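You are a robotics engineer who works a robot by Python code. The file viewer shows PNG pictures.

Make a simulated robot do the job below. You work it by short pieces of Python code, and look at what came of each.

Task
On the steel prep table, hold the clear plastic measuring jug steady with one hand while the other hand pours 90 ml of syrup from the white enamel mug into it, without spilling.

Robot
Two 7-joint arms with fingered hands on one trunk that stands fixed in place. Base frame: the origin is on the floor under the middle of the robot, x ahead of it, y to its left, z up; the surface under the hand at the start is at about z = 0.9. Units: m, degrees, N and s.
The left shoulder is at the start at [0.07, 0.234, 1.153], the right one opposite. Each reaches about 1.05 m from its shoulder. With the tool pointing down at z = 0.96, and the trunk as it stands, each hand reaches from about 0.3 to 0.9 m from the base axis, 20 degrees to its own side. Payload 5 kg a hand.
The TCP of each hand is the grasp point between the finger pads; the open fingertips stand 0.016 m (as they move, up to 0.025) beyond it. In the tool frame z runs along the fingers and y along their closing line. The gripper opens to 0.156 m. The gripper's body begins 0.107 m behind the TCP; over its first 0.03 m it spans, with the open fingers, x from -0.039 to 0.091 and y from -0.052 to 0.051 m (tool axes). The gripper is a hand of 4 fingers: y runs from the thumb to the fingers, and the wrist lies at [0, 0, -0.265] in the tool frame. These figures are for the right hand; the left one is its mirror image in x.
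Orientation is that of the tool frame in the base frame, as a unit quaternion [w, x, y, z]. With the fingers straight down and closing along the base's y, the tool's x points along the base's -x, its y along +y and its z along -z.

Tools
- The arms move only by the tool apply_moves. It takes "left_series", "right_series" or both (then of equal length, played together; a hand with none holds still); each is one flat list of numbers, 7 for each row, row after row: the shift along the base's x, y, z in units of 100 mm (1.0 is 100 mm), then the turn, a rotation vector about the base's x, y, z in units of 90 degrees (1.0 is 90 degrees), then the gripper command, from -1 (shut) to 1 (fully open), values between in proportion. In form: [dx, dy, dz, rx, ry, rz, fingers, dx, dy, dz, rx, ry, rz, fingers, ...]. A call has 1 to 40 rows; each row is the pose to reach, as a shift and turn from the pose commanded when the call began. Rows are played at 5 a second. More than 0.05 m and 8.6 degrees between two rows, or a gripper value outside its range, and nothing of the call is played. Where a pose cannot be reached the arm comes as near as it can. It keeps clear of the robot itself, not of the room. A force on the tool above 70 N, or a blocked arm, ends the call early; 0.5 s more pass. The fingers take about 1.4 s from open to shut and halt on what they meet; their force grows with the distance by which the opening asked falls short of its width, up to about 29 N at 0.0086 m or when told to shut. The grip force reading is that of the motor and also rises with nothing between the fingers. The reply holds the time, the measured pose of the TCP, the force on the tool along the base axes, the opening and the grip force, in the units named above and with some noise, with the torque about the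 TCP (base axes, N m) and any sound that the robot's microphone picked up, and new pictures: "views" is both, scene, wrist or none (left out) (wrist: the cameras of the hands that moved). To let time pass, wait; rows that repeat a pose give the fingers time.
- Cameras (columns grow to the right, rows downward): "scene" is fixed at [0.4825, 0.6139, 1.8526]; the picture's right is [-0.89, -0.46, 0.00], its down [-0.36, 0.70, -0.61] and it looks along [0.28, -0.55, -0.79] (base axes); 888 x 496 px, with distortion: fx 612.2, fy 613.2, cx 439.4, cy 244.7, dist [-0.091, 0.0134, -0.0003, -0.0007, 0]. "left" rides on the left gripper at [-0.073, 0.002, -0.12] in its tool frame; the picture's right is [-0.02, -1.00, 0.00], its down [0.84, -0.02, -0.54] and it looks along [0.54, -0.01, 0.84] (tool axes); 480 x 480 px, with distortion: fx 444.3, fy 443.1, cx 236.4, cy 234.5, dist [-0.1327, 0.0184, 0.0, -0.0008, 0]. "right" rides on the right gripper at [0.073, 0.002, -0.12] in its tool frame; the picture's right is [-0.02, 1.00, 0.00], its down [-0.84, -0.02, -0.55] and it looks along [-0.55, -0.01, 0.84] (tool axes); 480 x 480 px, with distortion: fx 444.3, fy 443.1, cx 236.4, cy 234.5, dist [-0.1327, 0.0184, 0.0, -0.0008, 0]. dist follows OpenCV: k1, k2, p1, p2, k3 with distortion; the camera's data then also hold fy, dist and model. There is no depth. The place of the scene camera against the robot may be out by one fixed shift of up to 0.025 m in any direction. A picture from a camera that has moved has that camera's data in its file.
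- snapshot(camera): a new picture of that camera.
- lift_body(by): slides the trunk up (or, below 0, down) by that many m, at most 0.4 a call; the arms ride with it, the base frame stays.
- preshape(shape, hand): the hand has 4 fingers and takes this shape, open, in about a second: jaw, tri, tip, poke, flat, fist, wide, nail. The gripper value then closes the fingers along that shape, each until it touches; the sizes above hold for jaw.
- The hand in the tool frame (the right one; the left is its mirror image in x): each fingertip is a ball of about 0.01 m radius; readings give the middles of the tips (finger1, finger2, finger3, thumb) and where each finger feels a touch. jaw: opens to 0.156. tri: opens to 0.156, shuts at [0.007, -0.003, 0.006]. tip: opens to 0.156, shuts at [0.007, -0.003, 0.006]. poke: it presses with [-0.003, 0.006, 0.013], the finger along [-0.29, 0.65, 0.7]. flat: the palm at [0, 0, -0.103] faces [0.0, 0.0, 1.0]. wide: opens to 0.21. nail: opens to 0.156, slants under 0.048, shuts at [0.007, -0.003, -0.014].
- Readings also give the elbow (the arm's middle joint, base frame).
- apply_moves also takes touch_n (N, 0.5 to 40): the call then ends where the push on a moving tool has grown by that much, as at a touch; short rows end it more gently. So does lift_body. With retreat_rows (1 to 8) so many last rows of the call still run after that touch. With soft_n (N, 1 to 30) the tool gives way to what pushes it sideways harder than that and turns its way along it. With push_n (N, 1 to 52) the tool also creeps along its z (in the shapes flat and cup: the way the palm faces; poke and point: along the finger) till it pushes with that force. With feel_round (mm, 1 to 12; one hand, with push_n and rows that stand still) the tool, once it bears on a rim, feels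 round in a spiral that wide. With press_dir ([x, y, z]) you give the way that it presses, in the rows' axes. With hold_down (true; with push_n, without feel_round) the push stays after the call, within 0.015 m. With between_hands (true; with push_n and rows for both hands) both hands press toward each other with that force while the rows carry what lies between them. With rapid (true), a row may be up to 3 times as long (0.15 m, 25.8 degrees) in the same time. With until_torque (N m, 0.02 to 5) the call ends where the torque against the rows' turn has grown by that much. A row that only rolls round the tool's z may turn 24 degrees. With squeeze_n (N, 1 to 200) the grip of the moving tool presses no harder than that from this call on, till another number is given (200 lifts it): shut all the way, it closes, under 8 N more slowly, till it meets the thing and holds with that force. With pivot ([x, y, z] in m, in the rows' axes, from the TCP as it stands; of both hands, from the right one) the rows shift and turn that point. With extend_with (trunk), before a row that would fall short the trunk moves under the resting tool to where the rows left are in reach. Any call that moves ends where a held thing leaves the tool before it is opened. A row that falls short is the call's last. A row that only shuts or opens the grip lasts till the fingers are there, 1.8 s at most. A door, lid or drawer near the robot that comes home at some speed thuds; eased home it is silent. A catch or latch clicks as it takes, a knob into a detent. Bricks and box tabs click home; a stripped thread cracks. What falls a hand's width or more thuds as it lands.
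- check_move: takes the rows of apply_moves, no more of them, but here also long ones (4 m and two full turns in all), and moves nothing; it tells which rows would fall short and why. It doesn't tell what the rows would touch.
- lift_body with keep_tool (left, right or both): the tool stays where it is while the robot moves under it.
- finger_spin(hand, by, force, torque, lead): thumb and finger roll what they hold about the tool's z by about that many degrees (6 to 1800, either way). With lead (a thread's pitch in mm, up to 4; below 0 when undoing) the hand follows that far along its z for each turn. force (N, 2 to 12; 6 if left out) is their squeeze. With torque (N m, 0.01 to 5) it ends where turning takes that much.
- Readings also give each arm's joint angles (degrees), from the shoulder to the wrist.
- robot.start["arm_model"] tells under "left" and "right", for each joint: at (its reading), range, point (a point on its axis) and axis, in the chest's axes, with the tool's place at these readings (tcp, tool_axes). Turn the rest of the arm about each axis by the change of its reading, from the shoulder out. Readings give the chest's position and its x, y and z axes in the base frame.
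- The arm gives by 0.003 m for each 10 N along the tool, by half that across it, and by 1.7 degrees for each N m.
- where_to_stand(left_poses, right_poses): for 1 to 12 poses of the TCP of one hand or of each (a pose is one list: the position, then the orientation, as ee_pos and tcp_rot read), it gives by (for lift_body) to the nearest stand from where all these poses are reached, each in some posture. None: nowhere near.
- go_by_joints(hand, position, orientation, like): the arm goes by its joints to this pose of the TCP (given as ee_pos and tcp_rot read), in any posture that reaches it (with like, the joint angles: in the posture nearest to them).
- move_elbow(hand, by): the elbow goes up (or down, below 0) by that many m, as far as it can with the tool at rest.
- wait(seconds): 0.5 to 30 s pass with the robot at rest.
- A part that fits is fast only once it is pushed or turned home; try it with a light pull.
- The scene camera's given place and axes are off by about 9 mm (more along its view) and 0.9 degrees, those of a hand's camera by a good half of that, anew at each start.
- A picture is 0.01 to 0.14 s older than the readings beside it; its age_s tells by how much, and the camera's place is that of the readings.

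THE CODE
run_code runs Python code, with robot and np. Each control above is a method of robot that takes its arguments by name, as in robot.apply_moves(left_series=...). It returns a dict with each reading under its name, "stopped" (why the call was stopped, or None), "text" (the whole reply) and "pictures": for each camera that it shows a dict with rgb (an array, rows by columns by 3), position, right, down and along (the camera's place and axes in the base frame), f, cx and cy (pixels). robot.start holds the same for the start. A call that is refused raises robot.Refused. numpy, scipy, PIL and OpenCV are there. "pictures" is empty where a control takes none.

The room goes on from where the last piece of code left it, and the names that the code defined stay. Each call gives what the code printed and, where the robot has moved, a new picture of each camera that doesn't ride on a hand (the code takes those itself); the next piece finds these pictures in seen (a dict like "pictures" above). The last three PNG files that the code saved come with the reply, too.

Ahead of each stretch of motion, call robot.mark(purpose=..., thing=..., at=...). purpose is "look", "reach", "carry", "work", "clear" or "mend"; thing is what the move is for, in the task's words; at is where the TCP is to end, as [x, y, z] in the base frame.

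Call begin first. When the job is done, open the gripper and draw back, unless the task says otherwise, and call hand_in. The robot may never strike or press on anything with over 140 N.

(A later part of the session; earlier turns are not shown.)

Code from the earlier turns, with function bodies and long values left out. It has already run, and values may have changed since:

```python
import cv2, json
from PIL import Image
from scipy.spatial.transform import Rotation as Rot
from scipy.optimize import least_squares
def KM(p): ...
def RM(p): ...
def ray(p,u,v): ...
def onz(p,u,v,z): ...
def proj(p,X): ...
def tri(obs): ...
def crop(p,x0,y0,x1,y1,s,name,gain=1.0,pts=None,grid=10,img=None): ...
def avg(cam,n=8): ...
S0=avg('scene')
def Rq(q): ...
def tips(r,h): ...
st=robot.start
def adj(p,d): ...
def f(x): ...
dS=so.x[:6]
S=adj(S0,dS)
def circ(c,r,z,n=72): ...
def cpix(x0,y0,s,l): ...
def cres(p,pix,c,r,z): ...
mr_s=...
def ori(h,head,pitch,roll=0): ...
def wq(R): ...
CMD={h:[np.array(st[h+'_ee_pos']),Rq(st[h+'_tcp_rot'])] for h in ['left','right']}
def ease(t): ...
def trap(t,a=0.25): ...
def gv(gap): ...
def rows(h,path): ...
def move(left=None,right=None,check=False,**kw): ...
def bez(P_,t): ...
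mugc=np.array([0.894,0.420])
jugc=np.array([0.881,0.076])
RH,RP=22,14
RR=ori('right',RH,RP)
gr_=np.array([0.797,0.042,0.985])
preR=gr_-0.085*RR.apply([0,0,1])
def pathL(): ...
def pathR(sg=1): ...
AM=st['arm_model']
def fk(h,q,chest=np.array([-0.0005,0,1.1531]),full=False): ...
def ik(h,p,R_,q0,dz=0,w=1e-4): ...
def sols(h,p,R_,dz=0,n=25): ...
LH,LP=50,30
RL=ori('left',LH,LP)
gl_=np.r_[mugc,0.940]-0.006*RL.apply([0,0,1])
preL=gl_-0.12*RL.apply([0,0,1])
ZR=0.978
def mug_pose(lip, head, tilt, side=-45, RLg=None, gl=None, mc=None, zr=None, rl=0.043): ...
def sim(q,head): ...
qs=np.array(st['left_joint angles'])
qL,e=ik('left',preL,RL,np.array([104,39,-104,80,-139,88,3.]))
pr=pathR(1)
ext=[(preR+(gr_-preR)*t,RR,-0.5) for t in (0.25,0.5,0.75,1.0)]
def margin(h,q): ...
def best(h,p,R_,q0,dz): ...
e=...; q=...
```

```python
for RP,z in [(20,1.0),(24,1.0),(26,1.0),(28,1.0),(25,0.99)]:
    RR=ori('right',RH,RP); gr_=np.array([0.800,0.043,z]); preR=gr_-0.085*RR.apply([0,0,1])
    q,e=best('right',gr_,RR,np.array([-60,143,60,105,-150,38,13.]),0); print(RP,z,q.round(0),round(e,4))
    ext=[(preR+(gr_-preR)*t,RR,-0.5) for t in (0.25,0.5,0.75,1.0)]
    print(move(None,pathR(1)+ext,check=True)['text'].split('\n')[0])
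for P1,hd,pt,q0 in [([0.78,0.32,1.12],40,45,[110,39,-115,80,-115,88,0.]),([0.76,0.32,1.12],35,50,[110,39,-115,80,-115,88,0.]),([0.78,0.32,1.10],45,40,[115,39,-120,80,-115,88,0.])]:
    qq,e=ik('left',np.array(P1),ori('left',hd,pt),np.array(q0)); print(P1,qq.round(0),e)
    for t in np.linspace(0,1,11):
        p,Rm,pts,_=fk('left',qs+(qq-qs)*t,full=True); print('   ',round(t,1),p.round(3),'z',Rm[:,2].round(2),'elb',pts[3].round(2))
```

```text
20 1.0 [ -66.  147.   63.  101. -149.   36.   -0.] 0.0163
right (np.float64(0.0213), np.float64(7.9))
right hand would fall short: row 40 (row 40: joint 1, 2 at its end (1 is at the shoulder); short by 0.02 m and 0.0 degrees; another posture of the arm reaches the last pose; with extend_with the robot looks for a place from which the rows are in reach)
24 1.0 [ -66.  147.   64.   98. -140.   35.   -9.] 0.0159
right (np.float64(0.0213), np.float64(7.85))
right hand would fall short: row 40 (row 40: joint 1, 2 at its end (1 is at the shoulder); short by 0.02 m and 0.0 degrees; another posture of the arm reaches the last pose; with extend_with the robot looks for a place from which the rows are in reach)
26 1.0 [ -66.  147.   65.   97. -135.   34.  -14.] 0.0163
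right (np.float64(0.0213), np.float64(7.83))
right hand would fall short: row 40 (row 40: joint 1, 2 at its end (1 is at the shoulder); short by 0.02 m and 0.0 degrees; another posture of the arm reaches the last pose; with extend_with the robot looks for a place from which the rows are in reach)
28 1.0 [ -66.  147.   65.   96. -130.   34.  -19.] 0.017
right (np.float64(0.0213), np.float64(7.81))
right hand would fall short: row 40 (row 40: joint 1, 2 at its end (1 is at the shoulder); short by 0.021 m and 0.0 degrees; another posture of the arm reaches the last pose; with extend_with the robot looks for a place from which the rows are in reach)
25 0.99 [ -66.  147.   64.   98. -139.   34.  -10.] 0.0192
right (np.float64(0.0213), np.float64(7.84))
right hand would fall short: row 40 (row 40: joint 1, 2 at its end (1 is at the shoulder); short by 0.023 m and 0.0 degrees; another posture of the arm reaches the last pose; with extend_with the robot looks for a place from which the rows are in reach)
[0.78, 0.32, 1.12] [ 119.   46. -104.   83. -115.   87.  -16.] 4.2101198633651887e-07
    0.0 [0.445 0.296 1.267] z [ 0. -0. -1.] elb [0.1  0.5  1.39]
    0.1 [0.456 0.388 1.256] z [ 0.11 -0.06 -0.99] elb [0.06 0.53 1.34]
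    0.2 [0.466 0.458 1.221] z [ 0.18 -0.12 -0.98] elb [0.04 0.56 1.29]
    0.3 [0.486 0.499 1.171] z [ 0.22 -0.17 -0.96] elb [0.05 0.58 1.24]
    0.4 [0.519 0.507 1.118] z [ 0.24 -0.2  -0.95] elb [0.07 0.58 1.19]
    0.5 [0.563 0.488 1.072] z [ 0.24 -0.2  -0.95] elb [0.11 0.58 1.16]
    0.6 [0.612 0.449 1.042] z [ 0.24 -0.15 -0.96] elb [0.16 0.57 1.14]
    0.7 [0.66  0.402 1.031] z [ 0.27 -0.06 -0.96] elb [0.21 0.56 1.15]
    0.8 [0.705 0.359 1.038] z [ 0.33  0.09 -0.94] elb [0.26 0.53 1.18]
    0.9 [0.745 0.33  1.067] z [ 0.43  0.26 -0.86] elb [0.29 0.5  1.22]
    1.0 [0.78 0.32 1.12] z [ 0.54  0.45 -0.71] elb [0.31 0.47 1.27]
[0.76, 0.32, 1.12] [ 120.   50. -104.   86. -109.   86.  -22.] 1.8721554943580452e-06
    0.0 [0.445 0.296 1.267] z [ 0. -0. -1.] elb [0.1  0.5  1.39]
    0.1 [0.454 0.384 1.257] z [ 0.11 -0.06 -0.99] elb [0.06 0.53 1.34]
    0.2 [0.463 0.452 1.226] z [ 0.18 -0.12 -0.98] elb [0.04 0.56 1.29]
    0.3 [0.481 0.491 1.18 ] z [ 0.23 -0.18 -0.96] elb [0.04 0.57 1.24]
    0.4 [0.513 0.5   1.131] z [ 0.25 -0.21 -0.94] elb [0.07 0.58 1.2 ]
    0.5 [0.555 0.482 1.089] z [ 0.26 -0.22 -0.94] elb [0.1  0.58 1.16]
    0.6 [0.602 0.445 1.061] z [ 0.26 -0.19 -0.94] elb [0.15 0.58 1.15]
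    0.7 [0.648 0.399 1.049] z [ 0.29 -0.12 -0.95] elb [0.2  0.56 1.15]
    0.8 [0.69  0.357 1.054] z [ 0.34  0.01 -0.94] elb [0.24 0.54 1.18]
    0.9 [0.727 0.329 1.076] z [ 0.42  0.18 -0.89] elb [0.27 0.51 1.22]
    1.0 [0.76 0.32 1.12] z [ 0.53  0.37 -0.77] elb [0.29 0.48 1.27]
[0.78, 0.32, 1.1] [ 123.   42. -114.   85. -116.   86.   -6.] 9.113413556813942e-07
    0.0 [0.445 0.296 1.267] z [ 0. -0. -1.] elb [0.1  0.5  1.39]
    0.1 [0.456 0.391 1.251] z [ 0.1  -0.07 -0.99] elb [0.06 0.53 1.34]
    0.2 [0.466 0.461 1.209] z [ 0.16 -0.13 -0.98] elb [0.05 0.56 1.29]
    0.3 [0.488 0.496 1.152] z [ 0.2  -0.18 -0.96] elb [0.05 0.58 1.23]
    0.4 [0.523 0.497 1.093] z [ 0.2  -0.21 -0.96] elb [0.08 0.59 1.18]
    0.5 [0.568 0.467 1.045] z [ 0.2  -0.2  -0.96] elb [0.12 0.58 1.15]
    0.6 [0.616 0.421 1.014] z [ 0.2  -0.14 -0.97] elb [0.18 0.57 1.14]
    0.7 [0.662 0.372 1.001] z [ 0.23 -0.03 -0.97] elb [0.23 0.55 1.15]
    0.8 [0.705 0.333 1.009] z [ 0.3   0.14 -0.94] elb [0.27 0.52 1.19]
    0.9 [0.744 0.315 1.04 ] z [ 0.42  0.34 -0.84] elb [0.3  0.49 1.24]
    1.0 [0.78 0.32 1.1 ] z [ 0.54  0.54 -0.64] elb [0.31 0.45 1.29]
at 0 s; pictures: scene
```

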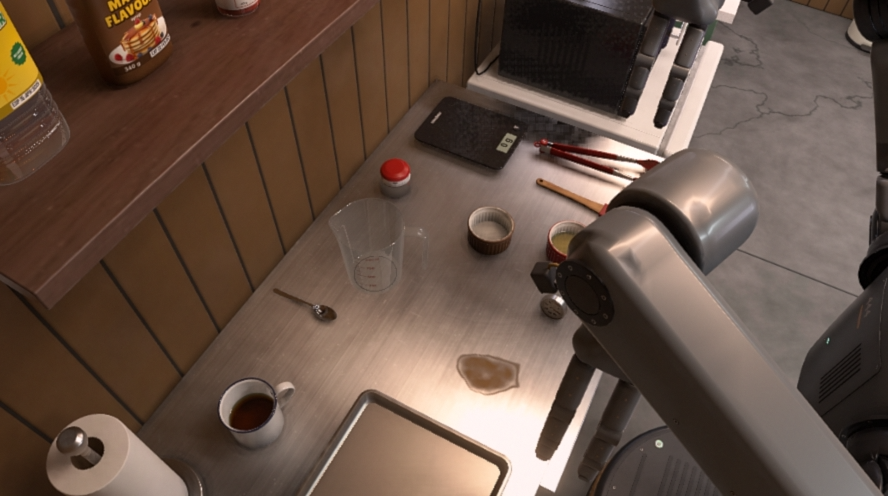

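```python
print('counter corner',onz(S,468,80,0.92),onz(S,660,155,0.92),onz(S,722,44,0.92))
print('mw base',onz(S,498,72,0.92),onz(S,620,115,0.92))
for z in [1.15,1.2,1.25]: print('mw top',z,onz(S,646,24,z),onz(S,560,0,z))
qr=np.array(st['right_joint angles'])
def sweep(h,q0,q1,pr=True):
    ps=[fk(h,q0+(q1-q0)*t,full=True) for t in np.linspace(0,1,11)]
    A,B=ps[0][0],ps[-1][0]; u=(B-A)/np.linalg.norm(B-A)
    dev=max(np.linalg.norm((p[0]-A)-u*np.clip((p[0]-A)@u,0,np.linalg.norm(B-A))) for p in ps)
    print(h,q1.round(0),'dev',round(dev,3),'sink',round(min(A[2],B[2])-min(p[0][2] for p in ps),3))
    if pr:
        for p,Rm,pts,_ in ps: print('    ',p.round(3),'z',Rm[:,2].round(2),'elb',pts[3].round(2),'wr',pts[5].round(2))
RP=20; RR=ori('right',RH,RP); gr_=np.array([0.799,0.043,0.99])
for j1 in [110,118,126,134]:
    q,e=ik('right',gr_,RR,np.array([j1,30,-j1,100,-145,36,0.])); print('grasp',q.round(0),e)
for P1,pt,q0 in [([0.69,0.0,1.08],25,[125,40,-115,115,-135,45,0.]),([0.69,0.0,1.08],25,[140,30,-130,115,-135,45,0.]),([0.69,0.0,1.08],25,[110,42,-100,115,-135,45,-20.]),([0.70,0.0,1.04],20,[125,40,-115,115,-135,45,0.])]:
    qq,e=ik('right',np.array(P1),ori('right',RH,pt),np.array(q0)); sweep('right',qr,qq)
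for P1,hd,pt,q0 in [([0.76,0.32,1.12],35,50,[100,50,-85,80,-115,88,-20.]),([0.78,0.32,1.12],40,40,[100,50,-85,80,-130,88,-20.]),([0.74,0.30,1.14],35,45,[100,55,-80,90,-125,88,-30.]),([0.76,0.30,1.12],40,35,[100,50,-85,90,-135,88,-20.])]:
    qq,e=ik('left',np.array(P1),ori('left',hd,pt),np.array(q0)); sweep('left',qs,qq,False)
```

```text
counter corner [ 0.9706 -0.5087  0.92  ] [ 0.4826 -0.4741  0.92  ] [ 0.4406 -0.9825  0.92  ]
mw base [ 0.919  -0.5728  0.92  ] [ 0.6013 -0.5611  0.92  ]
mw top 1.15 [ 0.6044 -0.5789  1.15  ] [ 0.7938 -0.5767  1.15  ]
mw top 1.2 [ 0.5947 -0.4938  1.2   ] [ 0.7706 -0.4919  1.2   ]
mw top 1.25 [ 0.585  -0.4088  1.25  ] [ 0.7473 -0.407   1.25  ]
grasp [ 109.   32. -113.   99. -152.   39.   -1.] 2.7297791972129298e-08
grasp [ 113.   29. -118.   99. -152.   38.    4.] 1.717458207020124e-08
grasp [ 116.   27. -122.   99. -152.   37.    8.] 2.4662446548454845e-08
grasp [ 119.   25. -125.   99. -153.   36.   13.] 3.248645240085945e-08
right [ 130.   44. -118.  117. -129.   42.  -12.] dev 0.457 sink 0.0
     [ 0.514 -0.145  1.34 ] z [ 0. -0. -1.] elb [ 0.23 -0.4   1.42] wr [ 0.51 -0.14  1.61]
     [ 0.539 -0.297  1.353] z [ 0.21 -0.06 -0.98] elb [ 0.15 -0.46  1.41] wr [ 0.48 -0.28  1.61]
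     [ 0.536 -0.441  1.333] z [ 0.34 -0.1  -0.93] elb [ 0.09 -0.51  1.37] wr [ 0.45 -0.41  1.58]
     [ 0.535 -0.541  1.272] z [ 0.42 -0.11 -0.9 ] elb [ 0.05 -0.55  1.31] wr [ 0.42 -0.51  1.51]
     [ 0.56  -0.574  1.191] z [ 0.49 -0.07 -0.87] elb [ 0.05 -0.57  1.24] wr [ 0.43 -0.55  1.42]
     [ 0.614 -0.536  1.122] z [ 0.56 -0.02 -0.83] elb [ 0.08 -0.59  1.19] wr [ 0.47 -0.53  1.34]
     [ 0.678 -0.438  1.088] z [ 0.64  0.05 -0.77] elb [ 0.13 -0.58  1.15] wr [ 0.51 -0.45  1.29]
     [ 0.724 -0.304  1.087] z [ 0.73  0.12 -0.68] elb [ 0.19 -0.56  1.15] wr [ 0.53 -0.34  1.27]
     [ 0.734 -0.166  1.099] z [ 0.79  0.2  -0.57] elb [ 0.25 -0.54  1.18] wr [ 0.52 -0.22  1.25]
     [ 0.716 -0.055  1.099] z [ 0.83  0.28 -0.48] elb [ 0.28 -0.5   1.24] wr [ 0.5  -0.13  1.23]
     [0.69 0.   1.08] z [ 0.84  0.34 -0.42] elb [ 0.29 -0.45  1.32] wr [ 0.47 -0.09  1.19]
right [ 141.   36. -129.  117. -128.   36.   -2.] dev 0.456 sink 0.0
     [ 0.514 -0.145  1.34 ] z [ 0. -0. -1.] elb [ 0.23 -0.4   1.42] wr [ 0.51 -0.14  1.61]
     [ 0.539 -0.306  1.355] z [ 0.22 -0.05 -0.97] elb [ 0.15 -0.46  1.41] wr [ 0.48 -0.29  1.61]
     [ 0.535 -0.454  1.332] z [ 0.36 -0.08 -0.93] elb [ 0.08 -0.52  1.37] wr [ 0.44 -0.43  1.58]
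     [ 0.538 -0.55   1.265] z [ 0.45 -0.07 -0.89] elb [ 0.05 -0.55  1.3 ] wr [ 0.42 -0.53  1.5 ]
     [ 0.574 -0.568  1.181] z [ 0.53 -0.02 -0.85] elb [ 0.05 -0.58  1.23] wr [ 0.43 -0.56  1.41]
     [ 0.639 -0.507  1.119] z [ 0.6   0.05 -0.8 ] elb [ 0.09 -0.59  1.17] wr [ 0.48 -0.52  1.33]
     [ 0.703 -0.386  1.097] z [ 0.68  0.12 -0.72] elb [ 0.16 -0.58  1.15] wr [ 0.52 -0.42  1.29]
     [ 0.737 -0.237  1.106] z [ 0.75  0.2  -0.63] elb [ 0.22 -0.55  1.16] wr [ 0.54 -0.29  1.27]
     [ 0.732 -0.1    1.116] z [ 0.8   0.28 -0.53] elb [ 0.27 -0.52  1.21] wr [ 0.52 -0.17  1.26]
     [ 0.706 -0.012  1.105] z [ 0.83  0.33 -0.46] elb [ 0.29 -0.47  1.29] wr [ 0.49 -0.1   1.23]
     [ 0.69 -0.    1.08] z [ 0.84  0.34 -0.42] elb [ 0.27 -0.42  1.37] wr [ 0.47 -0.09  1.19]
right [ 113.   49. -101.  117. -131.   49.  -22.] dev 0.468 sink 0.014
     [ 0.514 -0.145  1.34 ] z [ 0. -0. -1.] elb [ 0.23 -0.4   1.42] wr [ 0.51 -0.14  1.61]
     [ 0.539 -0.287  1.348] z [ 0.19 -0.07 -0.98] elb [ 0.16 -0.46  1.41] wr [ 0.49 -0.27  1.61]
     [ 0.539 -0.423  1.329] z [ 0.31 -0.12 -0.94] elb [ 0.1  -0.5   1.38] wr [ 0.46 -0.39  1.58]
     [ 0.536 -0.524  1.276] z [ 0.38 -0.14 -0.91] elb [ 0.06 -0.54  1.32] wr [ 0.43 -0.49  1.52]
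     [ 0.551 -0.571  1.2  ] z [ 0.44 -0.13 -0.89] elb [ 0.05 -0.57  1.26] wr [ 0.43 -0.54  1.44]
     [ 0.593 -0.555  1.128] z [ 0.51 -0.09 -0.86] elb [ 0.07 -0.58  1.2 ] wr [ 0.46 -0.53  1.35]
     [ 0.651 -0.483  1.081] z [ 0.59 -0.04 -0.81] elb [ 0.11 -0.58  1.16] wr [ 0.49 -0.47  1.29]
     [ 0.703 -0.368  1.066] z [ 0.68  0.03 -0.73] elb [ 0.17 -0.57  1.14] wr [ 0.52 -0.38  1.26]
     [ 0.73  -0.233  1.075] z [ 0.77  0.12 -0.62] elb [ 0.23 -0.55  1.15] wr [ 0.53 -0.26  1.24]
     [ 0.722 -0.101  1.086] z [ 0.83  0.23 -0.51] elb [ 0.28 -0.52  1.19] wr [ 0.5  -0.16  1.22]
     [ 0.69 -0.    1.08] z [ 0.84  0.34 -0.42] elb [ 0.31 -0.48  1.25] wr [ 0.47 -0.09  1.19]
right [ 123.   44. -118.  120. -147.   44.    0.] dev 0.498 sink 0.007
     [ 0.514 -0.145  1.34 ] z [ 0. -0. -1.] elb [ 0.23 -0.4   1.42] wr [ 0.51 -0.14  1.61]
     [ 0.543 -0.304  1.345] z [ 0.2  -0.09 -0.97] elb [ 0.16 -0.46  1.41] wr [ 0.49 -0.28  1.6 ]
     [ 0.541 -0.455  1.317] z [ 0.31 -0.17 -0.94] elb [ 0.09 -0.51  1.37] wr [ 0.46 -0.41  1.56]
     [ 0.537 -0.561  1.249] z [ 0.37 -0.2  -0.91] elb [ 0.06 -0.55  1.31] wr [ 0.44 -0.51  1.49]
     [ 0.558 -0.601  1.16 ] z [ 0.42 -0.2  -0.88] elb [ 0.05 -0.57  1.24] wr [ 0.45 -0.55  1.39]
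     [ 0.611 -0.569  1.082] z [ 0.5  -0.17 -0.85] elb [ 0.08 -0.59  1.19] wr [ 0.48 -0.52  1.31]
     [ 0.678 -0.475  1.039] z [ 0.61 -0.13 -0.78] elb [ 0.13 -0.58  1.15] wr [ 0.52 -0.44  1.25]
     [ 0.731 -0.342  1.033] z [ 0.73 -0.05 -0.68] elb [ 0.19 -0.56  1.14] wr [ 0.54 -0.33  1.21]
     [ 0.751 -0.197  1.048] z [ 0.84  0.07 -0.54] elb [ 0.25 -0.54  1.17] wr [ 0.53 -0.22  1.19]
     [ 0.734 -0.073  1.056] z [ 0.89  0.21 -0.41] elb [ 0.29 -0.5   1.22] wr [ 0.5  -0.13  1.16]
     [0.7  0.   1.04] z [ 0.87  0.35 -0.34] elb [ 0.31 -0.45  1.29] wr [ 0.47 -0.09  1.13]
left [ 106.   51.  -85.   86. -118.   93.  -25.] dev 0.228 sink 0.066
left [ 104.   49.  -84.   88. -131.   94.  -18.] dev 0.247 sink 0.088
left [ 103.   52.  -79.   93. -124.   97.  -22.] dev 0.233 sink 0.074
left [ 103.   49.  -84.   95. -135.   97.  -13.] dev 0.251 sink 0.09
at 0 s; pictures: none, as the robot has not moved
```

```python
def maxreach(dz,pt,hd=22,z=0.985):
    R_=ori('right',hd,pt); q=np.array([-55,143,60,105,-145,38,3.]); u=np.array([np.cos(np.radians(22)),np.sin(np.radians(22)),0]); last=None
    for s in np.arange(-0.04,0.06,0.005):
        p=np.array([0.799,0.043,z])+s*u
        for k in range(2): q,e=ik('right',p,R_,q,dz,w=1e-5)
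        if e>2e-4: break
        last=(round(s,3),q.round(0),fk('right',q,np.array([0,0,1.153+dz]),True)[2][3].round(2))
    return last
for dz in [-0.08,-0.12,-0.16,-0.2]:
    for pt in [10,15,20]: print(dz,pt,maxreach(dz,pt))
print(maxreach(-0.12,12,27))
```

```text
-0.08 10 (np.float64(-0.005), array([ -65.,  147.,   65.,  105., -163.,   42.,   11.]), array([ 0.36, -0.4 ,  1.19]))
-0.08 15 (np.float64(-0.0), array([ -65.,  147.,   68.,  101., -151.,   39.,   -0.]), array([ 0.36, -0.4 ,  1.19]))
-0.08 20 (np.float64(-0.0), array([ -65.,  147.,   69.,   98., -139.,   38.,  -11.]), array([ 0.36, -0.4 ,  1.19]))
-0.12 10 (np.float64(0.015), array([ -66.,  147.,   71.,  100., -156.,   40.,    1.]), array([ 0.36, -0.4 ,  1.15]))
-0.12 15 (np.float64(0.015), array([ -66.,  147.,   72.,   97., -144.,   38.,  -10.]), array([ 0.36, -0.4 ,  1.15]))
-0.12 20 (np.float64(0.01), array([ -65.,  147.,   72.,   95., -132.,   38.,  -19.]), array([ 0.36, -0.4 ,  1.16]))
-0.16 10 (np.float64(0.025), array([ -66.,  147.,   75.,   97., -149.,   38.,   -7.]), array([ 0.36, -0.4 ,  1.11]))
-0.16 15 (np.float64(0.025), array([ -66.,  147.,   76.,   93., -137.,   38.,  -18.]), array([ 0.36, -0.4 ,  1.11]))
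-0.16 20 (np.float64(0.02), array([ -66.,  147.,   78.,   91., -126.,   39.,  -28.]), array([ 0.36, -0.4 ,  1.11]))
-0.2 10 (np.float64(0.03), array([ -65.,  147.,   78.,   94., -142.,   38.,  -14.]), array([ 0.36, -0.4 ,  1.08]))
-0.2 15 (np.float64(0.025), array([ -64.,  147.,   78.,   91., -130.,   38.,  -24.]), array([ 0.35, -0.4 ,  1.08]))
-0.2 20 (np.float64(0.02), array([ -65.,  147.,   80.,   89., -121.,   41.,  -34.]), array([ 0.35, -0.4 ,  1.08]))
(np.float64(0.03), array([ -66.,  147.,   70.,   95., -149.,   30.,   -6.]), array([ 0.36, -0.4 ,  1.15]))
at 0 s; pictures: none, as the robot has not moved
```

```python
DZ=-0.16
cands=[([0.80,0.32,1.20],45,35,[115,40,-95,75,-125,92,-15.]),([0.78,0.32,1.21],42,40,[115,45,-90,75,-120,92,-15.]),([0.78,0.33,1.22],40,40,[105,50,-75,75,-125,95,-25.]),([0.76,0.33,1.22],35,45,[110,50,-80,75,-115,95,-25.])]
for P1,hd,pt,q0 in cands:
    qq,e=ik('left',np.array(P1),ori('left',hd,pt),np.array(q0)); sweep('left',qs,qq,P1==cands[1][0])
def sim(q,head,dz):
    seq=[(preL,RL),(gl_,RL)]
    pe,Re=mug_pose([0.881,0.10,1.13],head,0)
    for t in np.linspace(0.2,1,5):
        seq.append((bez([gl_,gl_+[0,0,0.15],pe+[0,0.12,0.0],pe],t),ori('left',LH+(head-LH)*t,LP)))
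    for ti in [15,30,45,55,65,75]: seq.append(mug_pose([0.881,0.08,1.10],head,ti))
    for p,R_ in seq:
        for k in range(2): q,e=ik('left',p,R_,q,dz)
        pts=fk('left',q,np.array([0,0,1.153+dz]),full=True)[2]
        print(q.round(0),round(e,4),'elb',pts[3].round(2),'wr',pts[5].round(2))
sim(np.array([115,42,-95,75,-125,92,-15.]),-40,DZ)
```

```text
left [ 117.   41.  -95.   79. -127.   94.  -16.] dev 0.259 sink 0.148
left [ 117.   44.  -93.   80. -122.   96.  -21.] dev 0.247 sink 0.134
     [0.445 0.296 1.267] z [ 0. -0. -1.] elb [0.1  0.5  1.39] wr [0.44 0.3  1.53]
     [0.454 0.389 1.261] z [ 0.11 -0.05 -0.99] elb [0.06 0.53 1.34] wr [0.42 0.4  1.52]
     [0.463 0.462 1.232] z [ 0.19 -0.1  -0.98] elb [0.05 0.56 1.29] wr [0.41 0.49 1.49]
     [0.481 0.507 1.187] z [ 0.23 -0.14 -0.96] elb [0.05 0.58 1.24] wr [0.42 0.54 1.44]
     [0.514 0.521 1.14 ] z [ 0.25 -0.16 -0.95] elb [0.08 0.58 1.19] wr [0.45 0.56 1.39]
     [0.56  0.507 1.1  ] z [ 0.26 -0.15 -0.95] elb [0.12 0.58 1.16] wr [0.49 0.55 1.35]
     [0.612 0.472 1.078] z [ 0.27 -0.11 -0.96] elb [0.17 0.57 1.14] wr [0.54 0.5  1.33]
     [0.663 0.427 1.076] z [ 0.3  -0.01 -0.95] elb [0.22 0.55 1.15] wr [0.58 0.43 1.33]
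     [0.711 0.383 1.097] z [ 0.36  0.14 -0.92] elb [0.27 0.53 1.18] wr [0.61 0.34 1.34]
     [0.75  0.346 1.141] z [ 0.46  0.32 -0.83] elb [0.3  0.49 1.22] wr [0.63 0.26 1.36]
     [0.78 0.32 1.21] z [ 0.57  0.51 -0.64] elb [0.32 0.45 1.28] wr [0.63 0.18 1.38]
left [ 108.   45.  -78.   81. -130.   99.  -27.] dev 0.257 sink 0.13
left [ 113.   49.  -83.   82. -120.   97.  -30.] dev 0.237 sink 0.114
[ 114.   38.  -99.   76. -133.   93.  -10.] 0.0 elb [0.34 0.42 1.11] wr [0.68 0.16 1.14]
[ 107.   37. -101.   62. -136.   80.  -14.] 0.0 elb [0.36 0.42 1.08] wr [0.74 0.24 1.08]
[ 112.   46.  -97.   71. -129.   70.  -30.] 0.0 elb [0.32 0.47 1.09] wr [0.7  0.28 1.15]
[ 114.   51.  -93.   74. -117.   61.  -48.] 0.0 elb [0.3  0.49 1.09] wr [0.66 0.3  1.19]
[ 113.   52.  -91.   73. -101.   54.  -68.] 0.0 elb [0.29 0.49 1.09] wr [0.65 0.31 1.22]
[107.  50. -84.  70. -85.  51. -91.] 0.0 elb [0.31 0.48 1.07] wr [0.66 0.31 1.23]
[ 100.   43.  -76.   61.  -71.   55. -114.] 0.0 elb [0.34 0.45 1.05] wr [0.7  0.29 1.23]
[ 106.   37.  -82.   59.  -80.   63. -114.] 0.0 elb [0.36 0.42 1.08] wr [0.7  0.24 1.25]
[ 113.   30.  -87.   52.  -86.   71. -118.] 0.0 elb [0.36 0.38 1.12] wr [0.7  0.2  1.29]
[ 118.   22.  -92.   44.  -91.   79. -124.] 0.0 elb [0.37 0.33 1.15] wr [0.71 0.14 1.32]
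[ 120.   16.  -95.   38.  -95.   83. -128.] 0.0 elb [0.37 0.3  1.16] wr [0.71 0.11 1.33]
[ 122.    9.  -98.   32.  -99.   86. -134.] 0.0 elb [0.37 0.26 1.17] wr [0.72 0.07 1.33]
[ 122.    2. -102.   25. -102.   88. -139.] 0.0 elb [0.37 0.21 1.17] wr [0.72 0.03 1.33]
at 0 s; pictures: none, as the robot has not moved
```

```python
P1=np.array([0.785,0.312,1.20]); R1=ori('left',45,33)
qq,e=ik('left',P1,R1,np.array([117,42,-94,80,-126,96,-19.])); sweep('left',qs,qq,False)
robot.mark(purpose='reach',thing='white enamel mug',at=[float(x) for x in gl_])
try:
    r=robot.go_by_joints(hand='left',position=[float(x) for x in P1],orientation=[float(x) for x in wq(R1)],like=[float(x) for x in qq])
    print(r['text']); CMD['left']=[P1,R1]
except robot.Refused as ex: print('refused',ex)
```

```text
left [ 117.   42.  -95.   83. -129.   96.  -14.] dev 0.258 sink 0.145
time_s: 7.0
left_ee_pos: [0.7851, 0.3124, 1.1998]
left_tcp_rot: [0.441, -0.337, 0.812, 0.182]
left_ft_force: [0.5, 0.4, 0.2]
left_wrist_torque: [0.02, -0.01, -0.01]
left_finger_gap: 0.1557
left_gripper_force: 0.0
left_shape: jaw
left_fingertips: [[-0.0221, 0.0875, 0.0063], [0.0222, 0.0873, 0.0063], [0.0215, -0.0874, 0.0057], [-0.0219, -0.0884, 0.0057]]
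left_joint angles: [116.8, 42.0, -94.7, 83.1, -129.0, 96.7, -14.1]
left_elbow: [0.3219, 0.4433, 1.2751]
right_ee_pos: [0.516, -0.1443, 1.3396]
right_tcp_rot: [0.0, 0.0, 1.0, 0.0]
right_ft_force: [0.2, -0.5, -0.5]
right_wrist_torque: [0.01, 0.0, -0.01]
right_finger_gap: 0.1558
right_gripper_force: 0.0
right_shape: jaw
right_fingertips: [[0.0224, 0.0869, 0.006], [-0.0217, 0.086, 0.0072], [-0.0223, -0.087, 0.006], [0.0223, -0.0862, 0.006]]
right_joint angles: [-29.0, 146.7, 61.3, 72.7, -45.6, 113.4, 125.9]
right_elbow: [0.234, -0.4002, 1.4156]
trunk travel left (down, up): [-0.539, 0.401]
chest position: [-0.0001, -0.0012, 1.1517]
chest axes: [[1.0, 0.0, -0.0001], [0.0, 1.0, 0.0002], [0.0001, -0.0002, 1.0]]
at 7 s; pictures: scene
```

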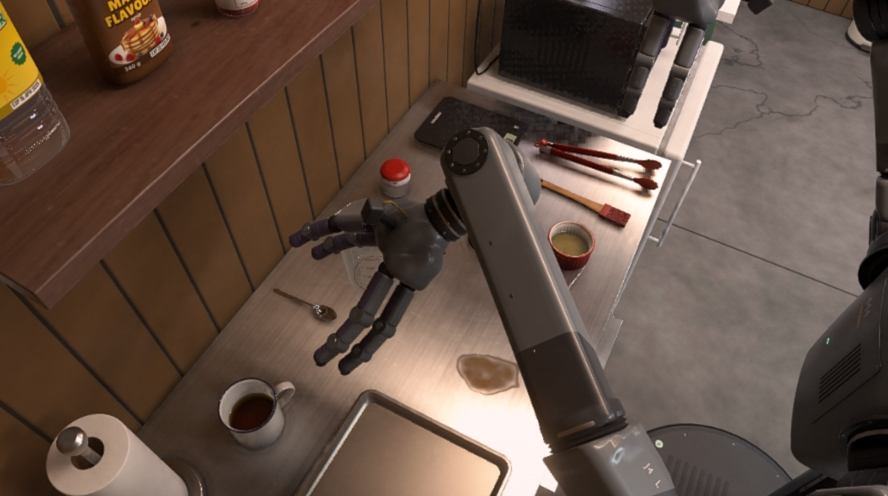

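```python
L1=avg('left',6); S1=avg('scene',4); r1=r
robot.mark(purpose='reach',thing='white enamel mug',at=[float(x) for x in gl_])
r=robot.lift_body(by=-0.16); print(r['text']); r2=r
for h in ['left','right']: CMD[h][0]=CMD[h][0]+[0,0,-0.16]
L2=avg('left',8); R2=avg('right',8); S2=avg('scene',4)
crop(L1,0,0,480,480,2,'a.png',1.4,grid=40,pts=proj(L1,circ(mugc,0.0435,ZR)))
crop(L2,0,0,480,480,2,'b.png',1.4,grid=40,pts=proj(L2,circ(mugc,0.0435,ZR)))
crop(R2,0,0,480,480,2,'c.png',1.4,grid=40,pts=proj(R2,circ(jugc,0.059,1.047)));
```

```text
time_s: 9.5
left_ee_pos: [0.7851, 0.3104, 1.0399]
left_tcp_rot: [0.441, -0.338, 0.811, 0.182]
left_ft_force: [0.0, 0.8, 0.1]
left_wrist_torque: [0.01, -0.01, 0.0]
left_finger_gap: 0.1557
left_gripper_force: 0.0
left_shape: jaw
left_fingertips: [[-0.0221, 0.0875, 0.0063], [0.0222, 0.0873, 0.0063], [0.0215, -0.0874, 0.0057], [-0.0219, -0.0884, 0.0057]]
left_joint angles: [116.6, 42.0, -94.6, 83.1, -129.0, 96.6, -14.0]
left_elbow: [0.3256, 0.4453, 1.1203]
right_ee_pos: [0.5156, -0.145, 1.1796]
right_tcp_rot: [0.001, 0.0, 1.0, 0.0]
right_ft_force: [-0.6, -0.7, -0.7]
right_wrist_torque: [-0.01, 0.0, -0.02]
right_finger_gap: 0.1558
right_gripper_force: 0.1
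right_shape: jaw
right_fingertips: [[0.0224, 0.0869, 0.006], [-0.0217, 0.086, 0.0072], [-0.0223, -0.087, 0.006], [0.0223, -0.0862, 0.006]]
right_joint angles: [-29.0, 146.7, 61.3, 72.7, -45.6, 113.3, 125.9]
right_elbow: [0.2334, -0.4004, 1.2556]
trunk travel left (down, up): [-0.379, 0.561]
chest position: [0.0, -0.0001, 0.9922]
chest axes: [[1.0, 0.0, 0.0001], [0.0, 1.0, 0.0001], [-0.0001, -0.0001, 1.0]]
at 10 s; pictures: scene, a.png, b.png, c.png
```

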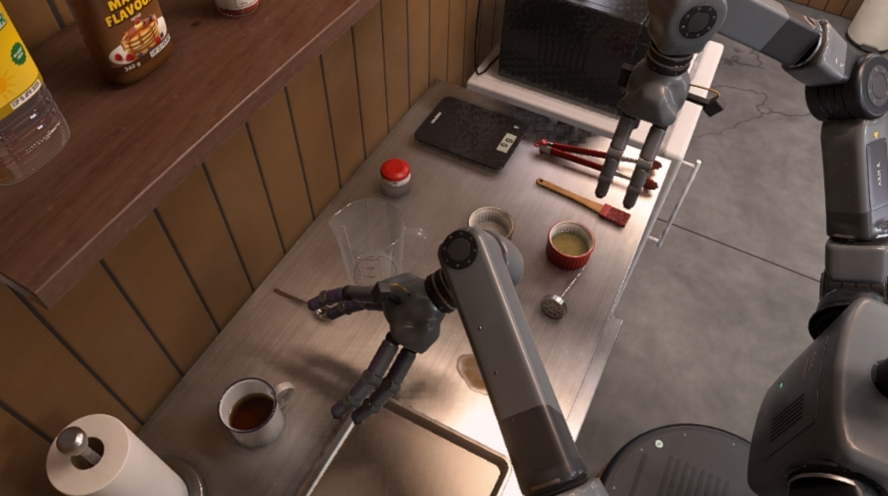

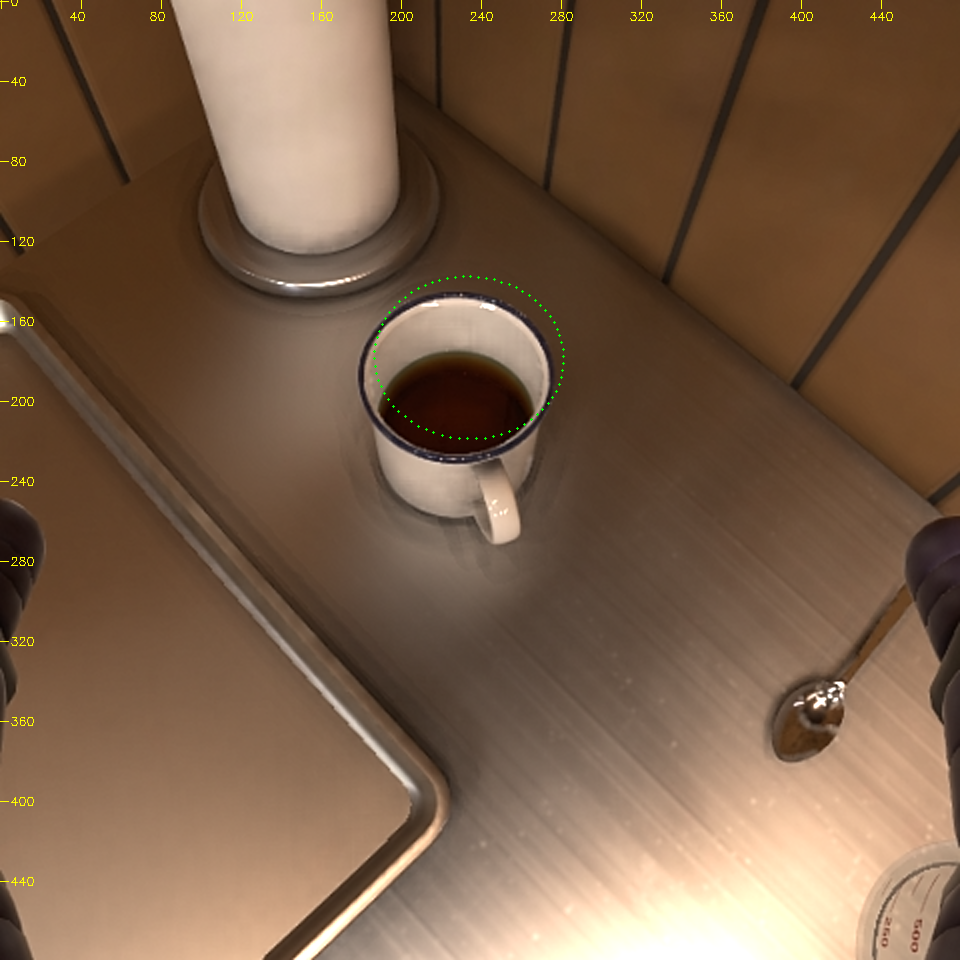

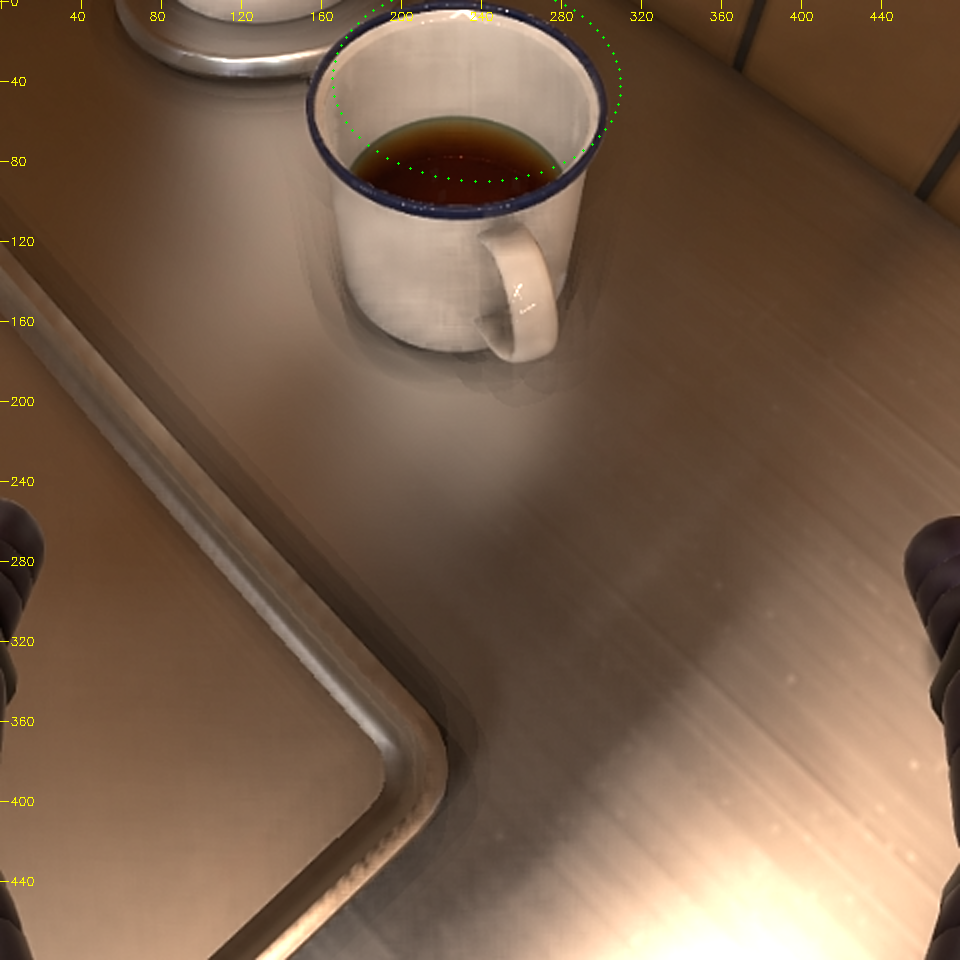

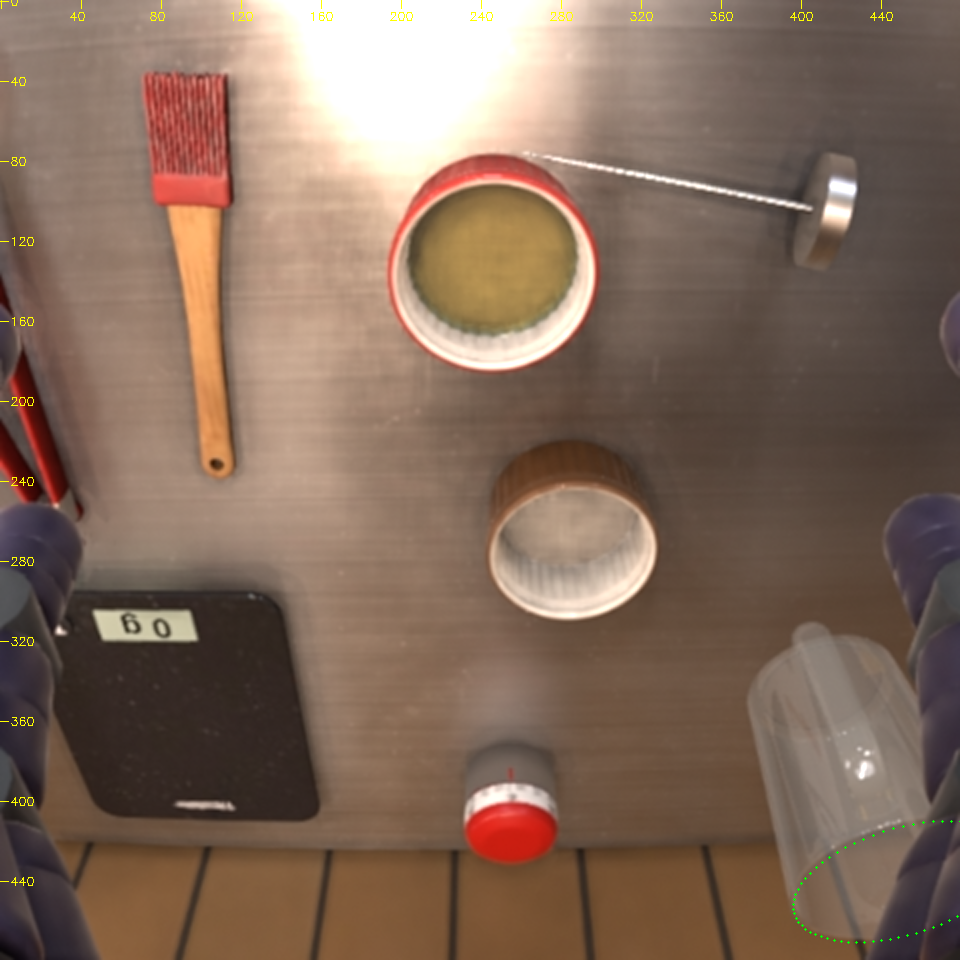

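```python
from scipy.ndimage import map_coordinates, gaussian_filter
def samp(im,P_): return map_coordinates(im,[P_[...,1],P_[...,0]],order=1,mode='nearest')
def ridge(p,ell,w,chan=0,n=60):
    (cx,cy),(a,b),ang=ell; out=[]
    im=gaussian_filter(p['rgb'][...,chan].astype(float),0.6)
    for t in np.linspace(0,2*np.pi,n,endpoint=False):
        Rm=np.array([[np.cos(ang),-np.sin(ang)],[np.sin(ang),np.cos(ang)]])
        q=np.array([cx,cy])+Rm@[a*np.cos(t),b*np.sin(t)]; nn=Rm@[np.cos(t)/a,np.sin(t)/b]; nn/=np.linalg.norm(nn)
        s=np.arange(-w,w+.01,0.1); P_=q+s[:,None]*nn; v=samp(im,P_); i=v.argmin()
        if 3<i<len(s)-4 and P_[i,1]>1:
            th=v[i]+0.5*(min(v[:i].max(),v[i:].max())-v[i]); j=i;k=i
            while j>0 and v[j]<th: j-=1
            while k<len(s)-1 and v[k]<th: k+=1
            out.append((P_[j]+P_[k])/2)
    return np.array(out)
rimL1=ridge(L1,((227.5,188.5),(47.5,41.5),0),4); rimL2=ridge(L2,((228,54),(73.5,52),0),6)
e=cv2.fitEllipse(np.array(mr_s,np.float32)); rimS=ridge(S0,(e[0],(e[1][0]/2,e[1][1]/2),np.radians(e[2])),3)
crop(L2,140,0,320,190,5,'a.png',1.4,pts=rimL2)
for nm,p,px in [('L1',L1,rimL1),('L2',L2,rimL2)]:
    for z in [0.97,0.98,0.99]:
        g=least_squares(lambda x:cres(p,px,x[:2],x[2],z),[0.9,0.4,0.04],loss='soft_l1',f_scale=3e-4);print(nm,z,g.x,g.fun.std())
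g=least_squares(lambda x:np.r_[cres(L1,rimL1,x[:2],x[2],x[3]),cres(L2,rimL2,x[:2],x[2],x[3])],[0.9,0.4,0.04,0.98],loss='soft_l1',f_scale=3e-4);print(g.x,g.fun.std())
tl2=tips(r2,'left'); print(proj(L2,tl2))
def sph(p,X,rad=0.01):
    d=X-p['position']; D=np.linalg.norm(d); d/=D; u=np.cross(d,[0.3,0.2,1]);u/=np.linalg.norm(u);v=np.cross(d,u)
    a=np.linspace(0,2*np.pi,40); return proj(p,X+rad*(np.outer(np.cos(a),u)+np.outer(np.sin(a),v)))
crop(L2,0,120,480,400,2,'b.png',2.5,pts=np.vstack([sph(L2,X) for X in tl2]),grid=40)
Sa=adj(S2,dS)
crop(S2,290,280,450,440,6,'c.png',1.6,pts=np.vstack([sph(Sa,X) for X in tl2]),grid=20);
```

```text
L1 0.97 [0.8864 0.4201 0.0446] 0.0002632757881722048
L1 0.98 [0.8823 0.4159 0.0433] 0.00025591459636173906
L1 0.99 [0.8783 0.4117 0.0421] 0.0002485537480389019
L2 0.97 [0.8876 0.4218 0.0452] 0.0008592999963723167
L2 0.98 [0.8801 0.4141 0.043 ] 0.0008161169194426636
L2 0.99 [0.8726 0.4063 0.0407] 0.0007728870293084461
[0.8844 0.4183 0.0441 0.9745] 0.0006376772794393834
[[-33.786  148.4196]
 [  1.2219 260.3713]
 [471.153  267.6678]
 [512.6799 161.1213]]
at 10 s; pictures: a.png, b.png, c.png
```

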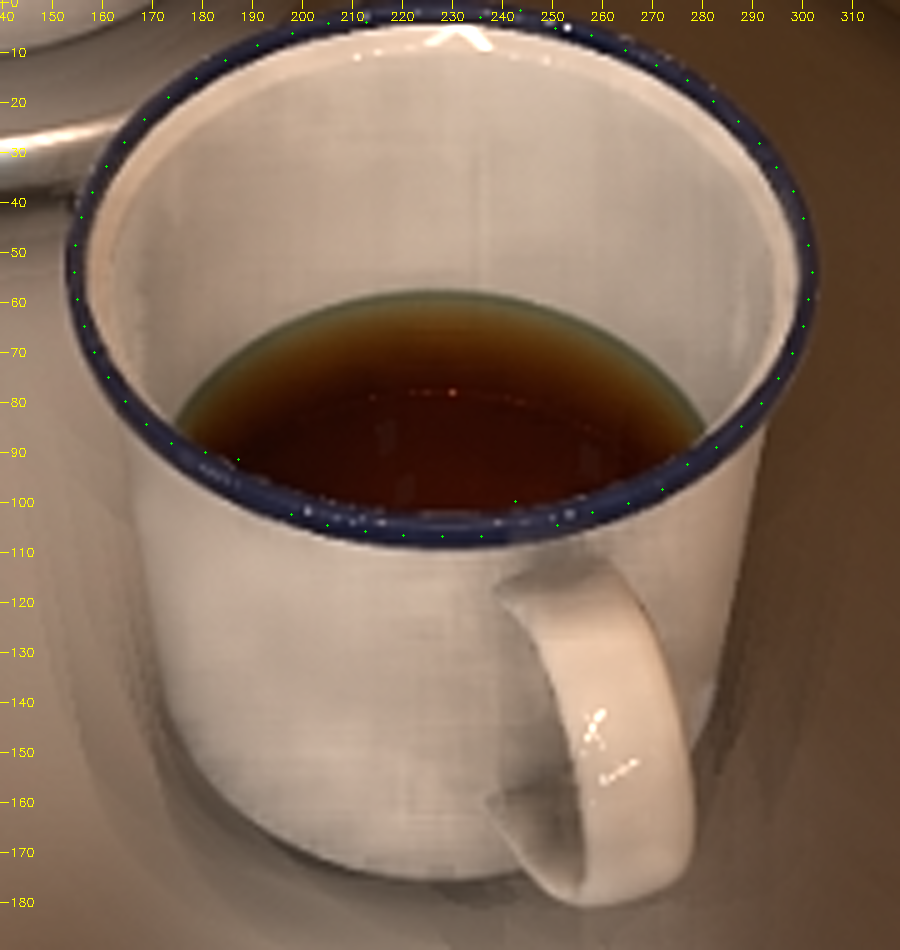

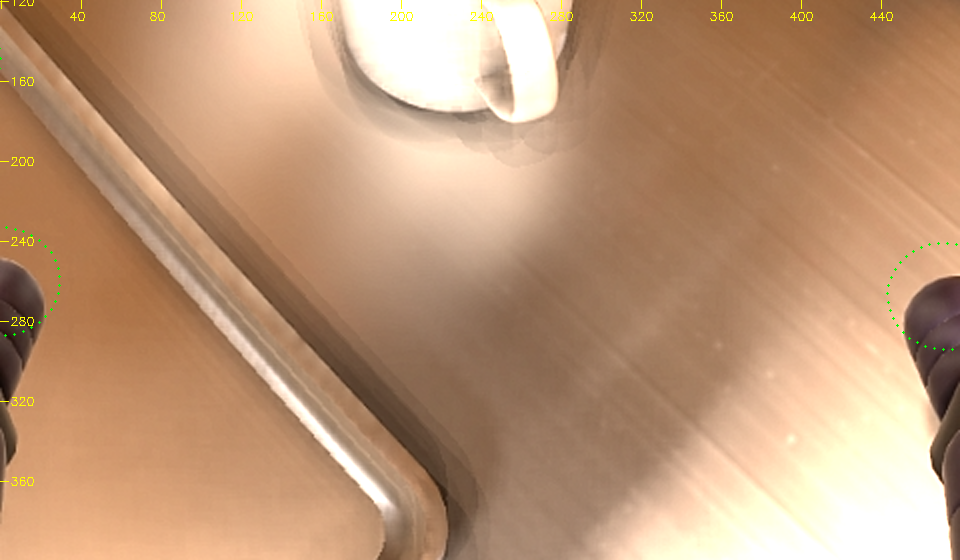

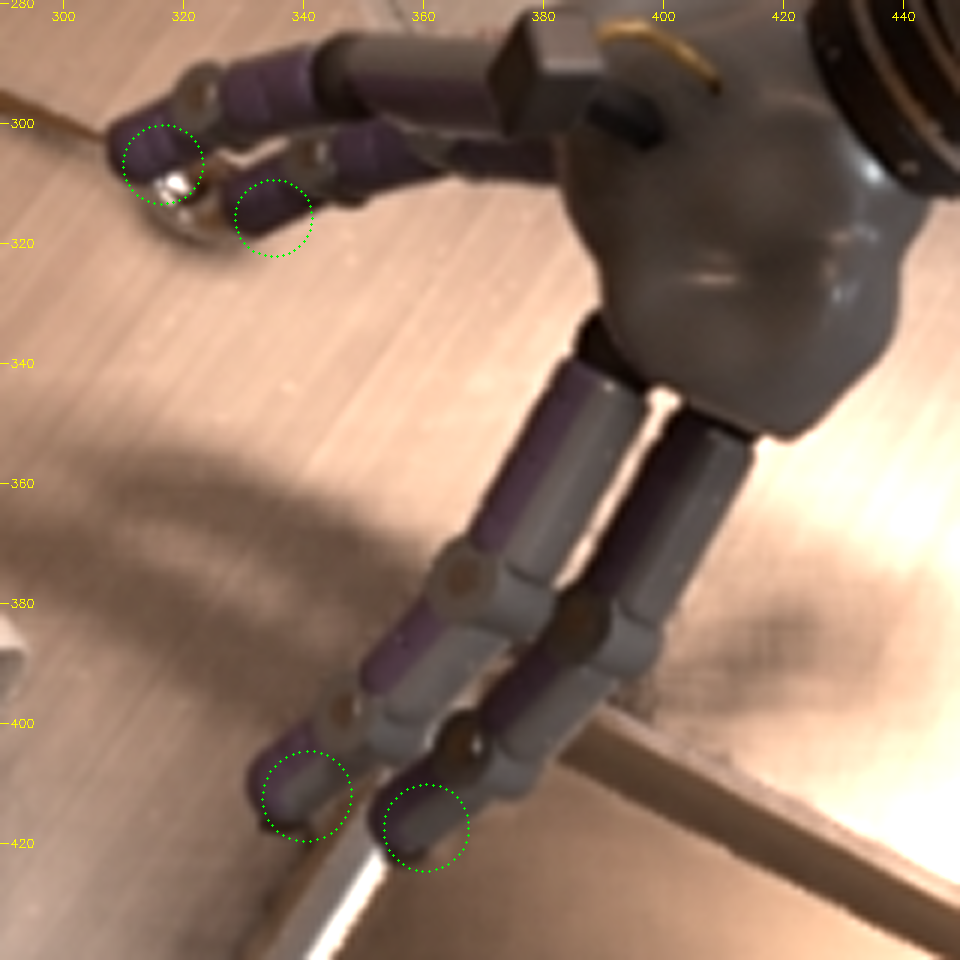

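```python
tl1=tips(r1,'left'); tr2=tips(r2,'right')
a=crop(S1,280,210,380,390,5,'t.png',1.6,pts=np.vstack([sph(S,X) for X in tl1]),grid=20)
b=crop(S2,580,150,660,230,8,'t.png',1.6,pts=np.vstack([sph(S,X) for X in tr2]),grid=10)
im=np.zeros((900,1150,3),np.uint8); im[:900,:500]=a; im[:640,510:1150]=b; Image.fromarray(im).save('a.png')
print(proj(S,tl1),proj(S,tr2))
crop(R2,360,290,480,480,5,'b.png',2.0,grid=20)
crop(L1,360,240,480,480,4,'c.png',1.3,grid=20,pts=proj(L1,circ(jugc,0.0413,0.90,200)));
```

```text
[[322.0172 359.4691]
 [346.2873 368.2074]
 [319.1795 256.3182]
 [297.207  243.5299]] [[630.2596 201.244 ]
 [602.3137 191.0614]
 [633.9344 123.3479]
 [659.5839 132.3633]]
at 10 s; pictures: a.png, b.png, c.png
```

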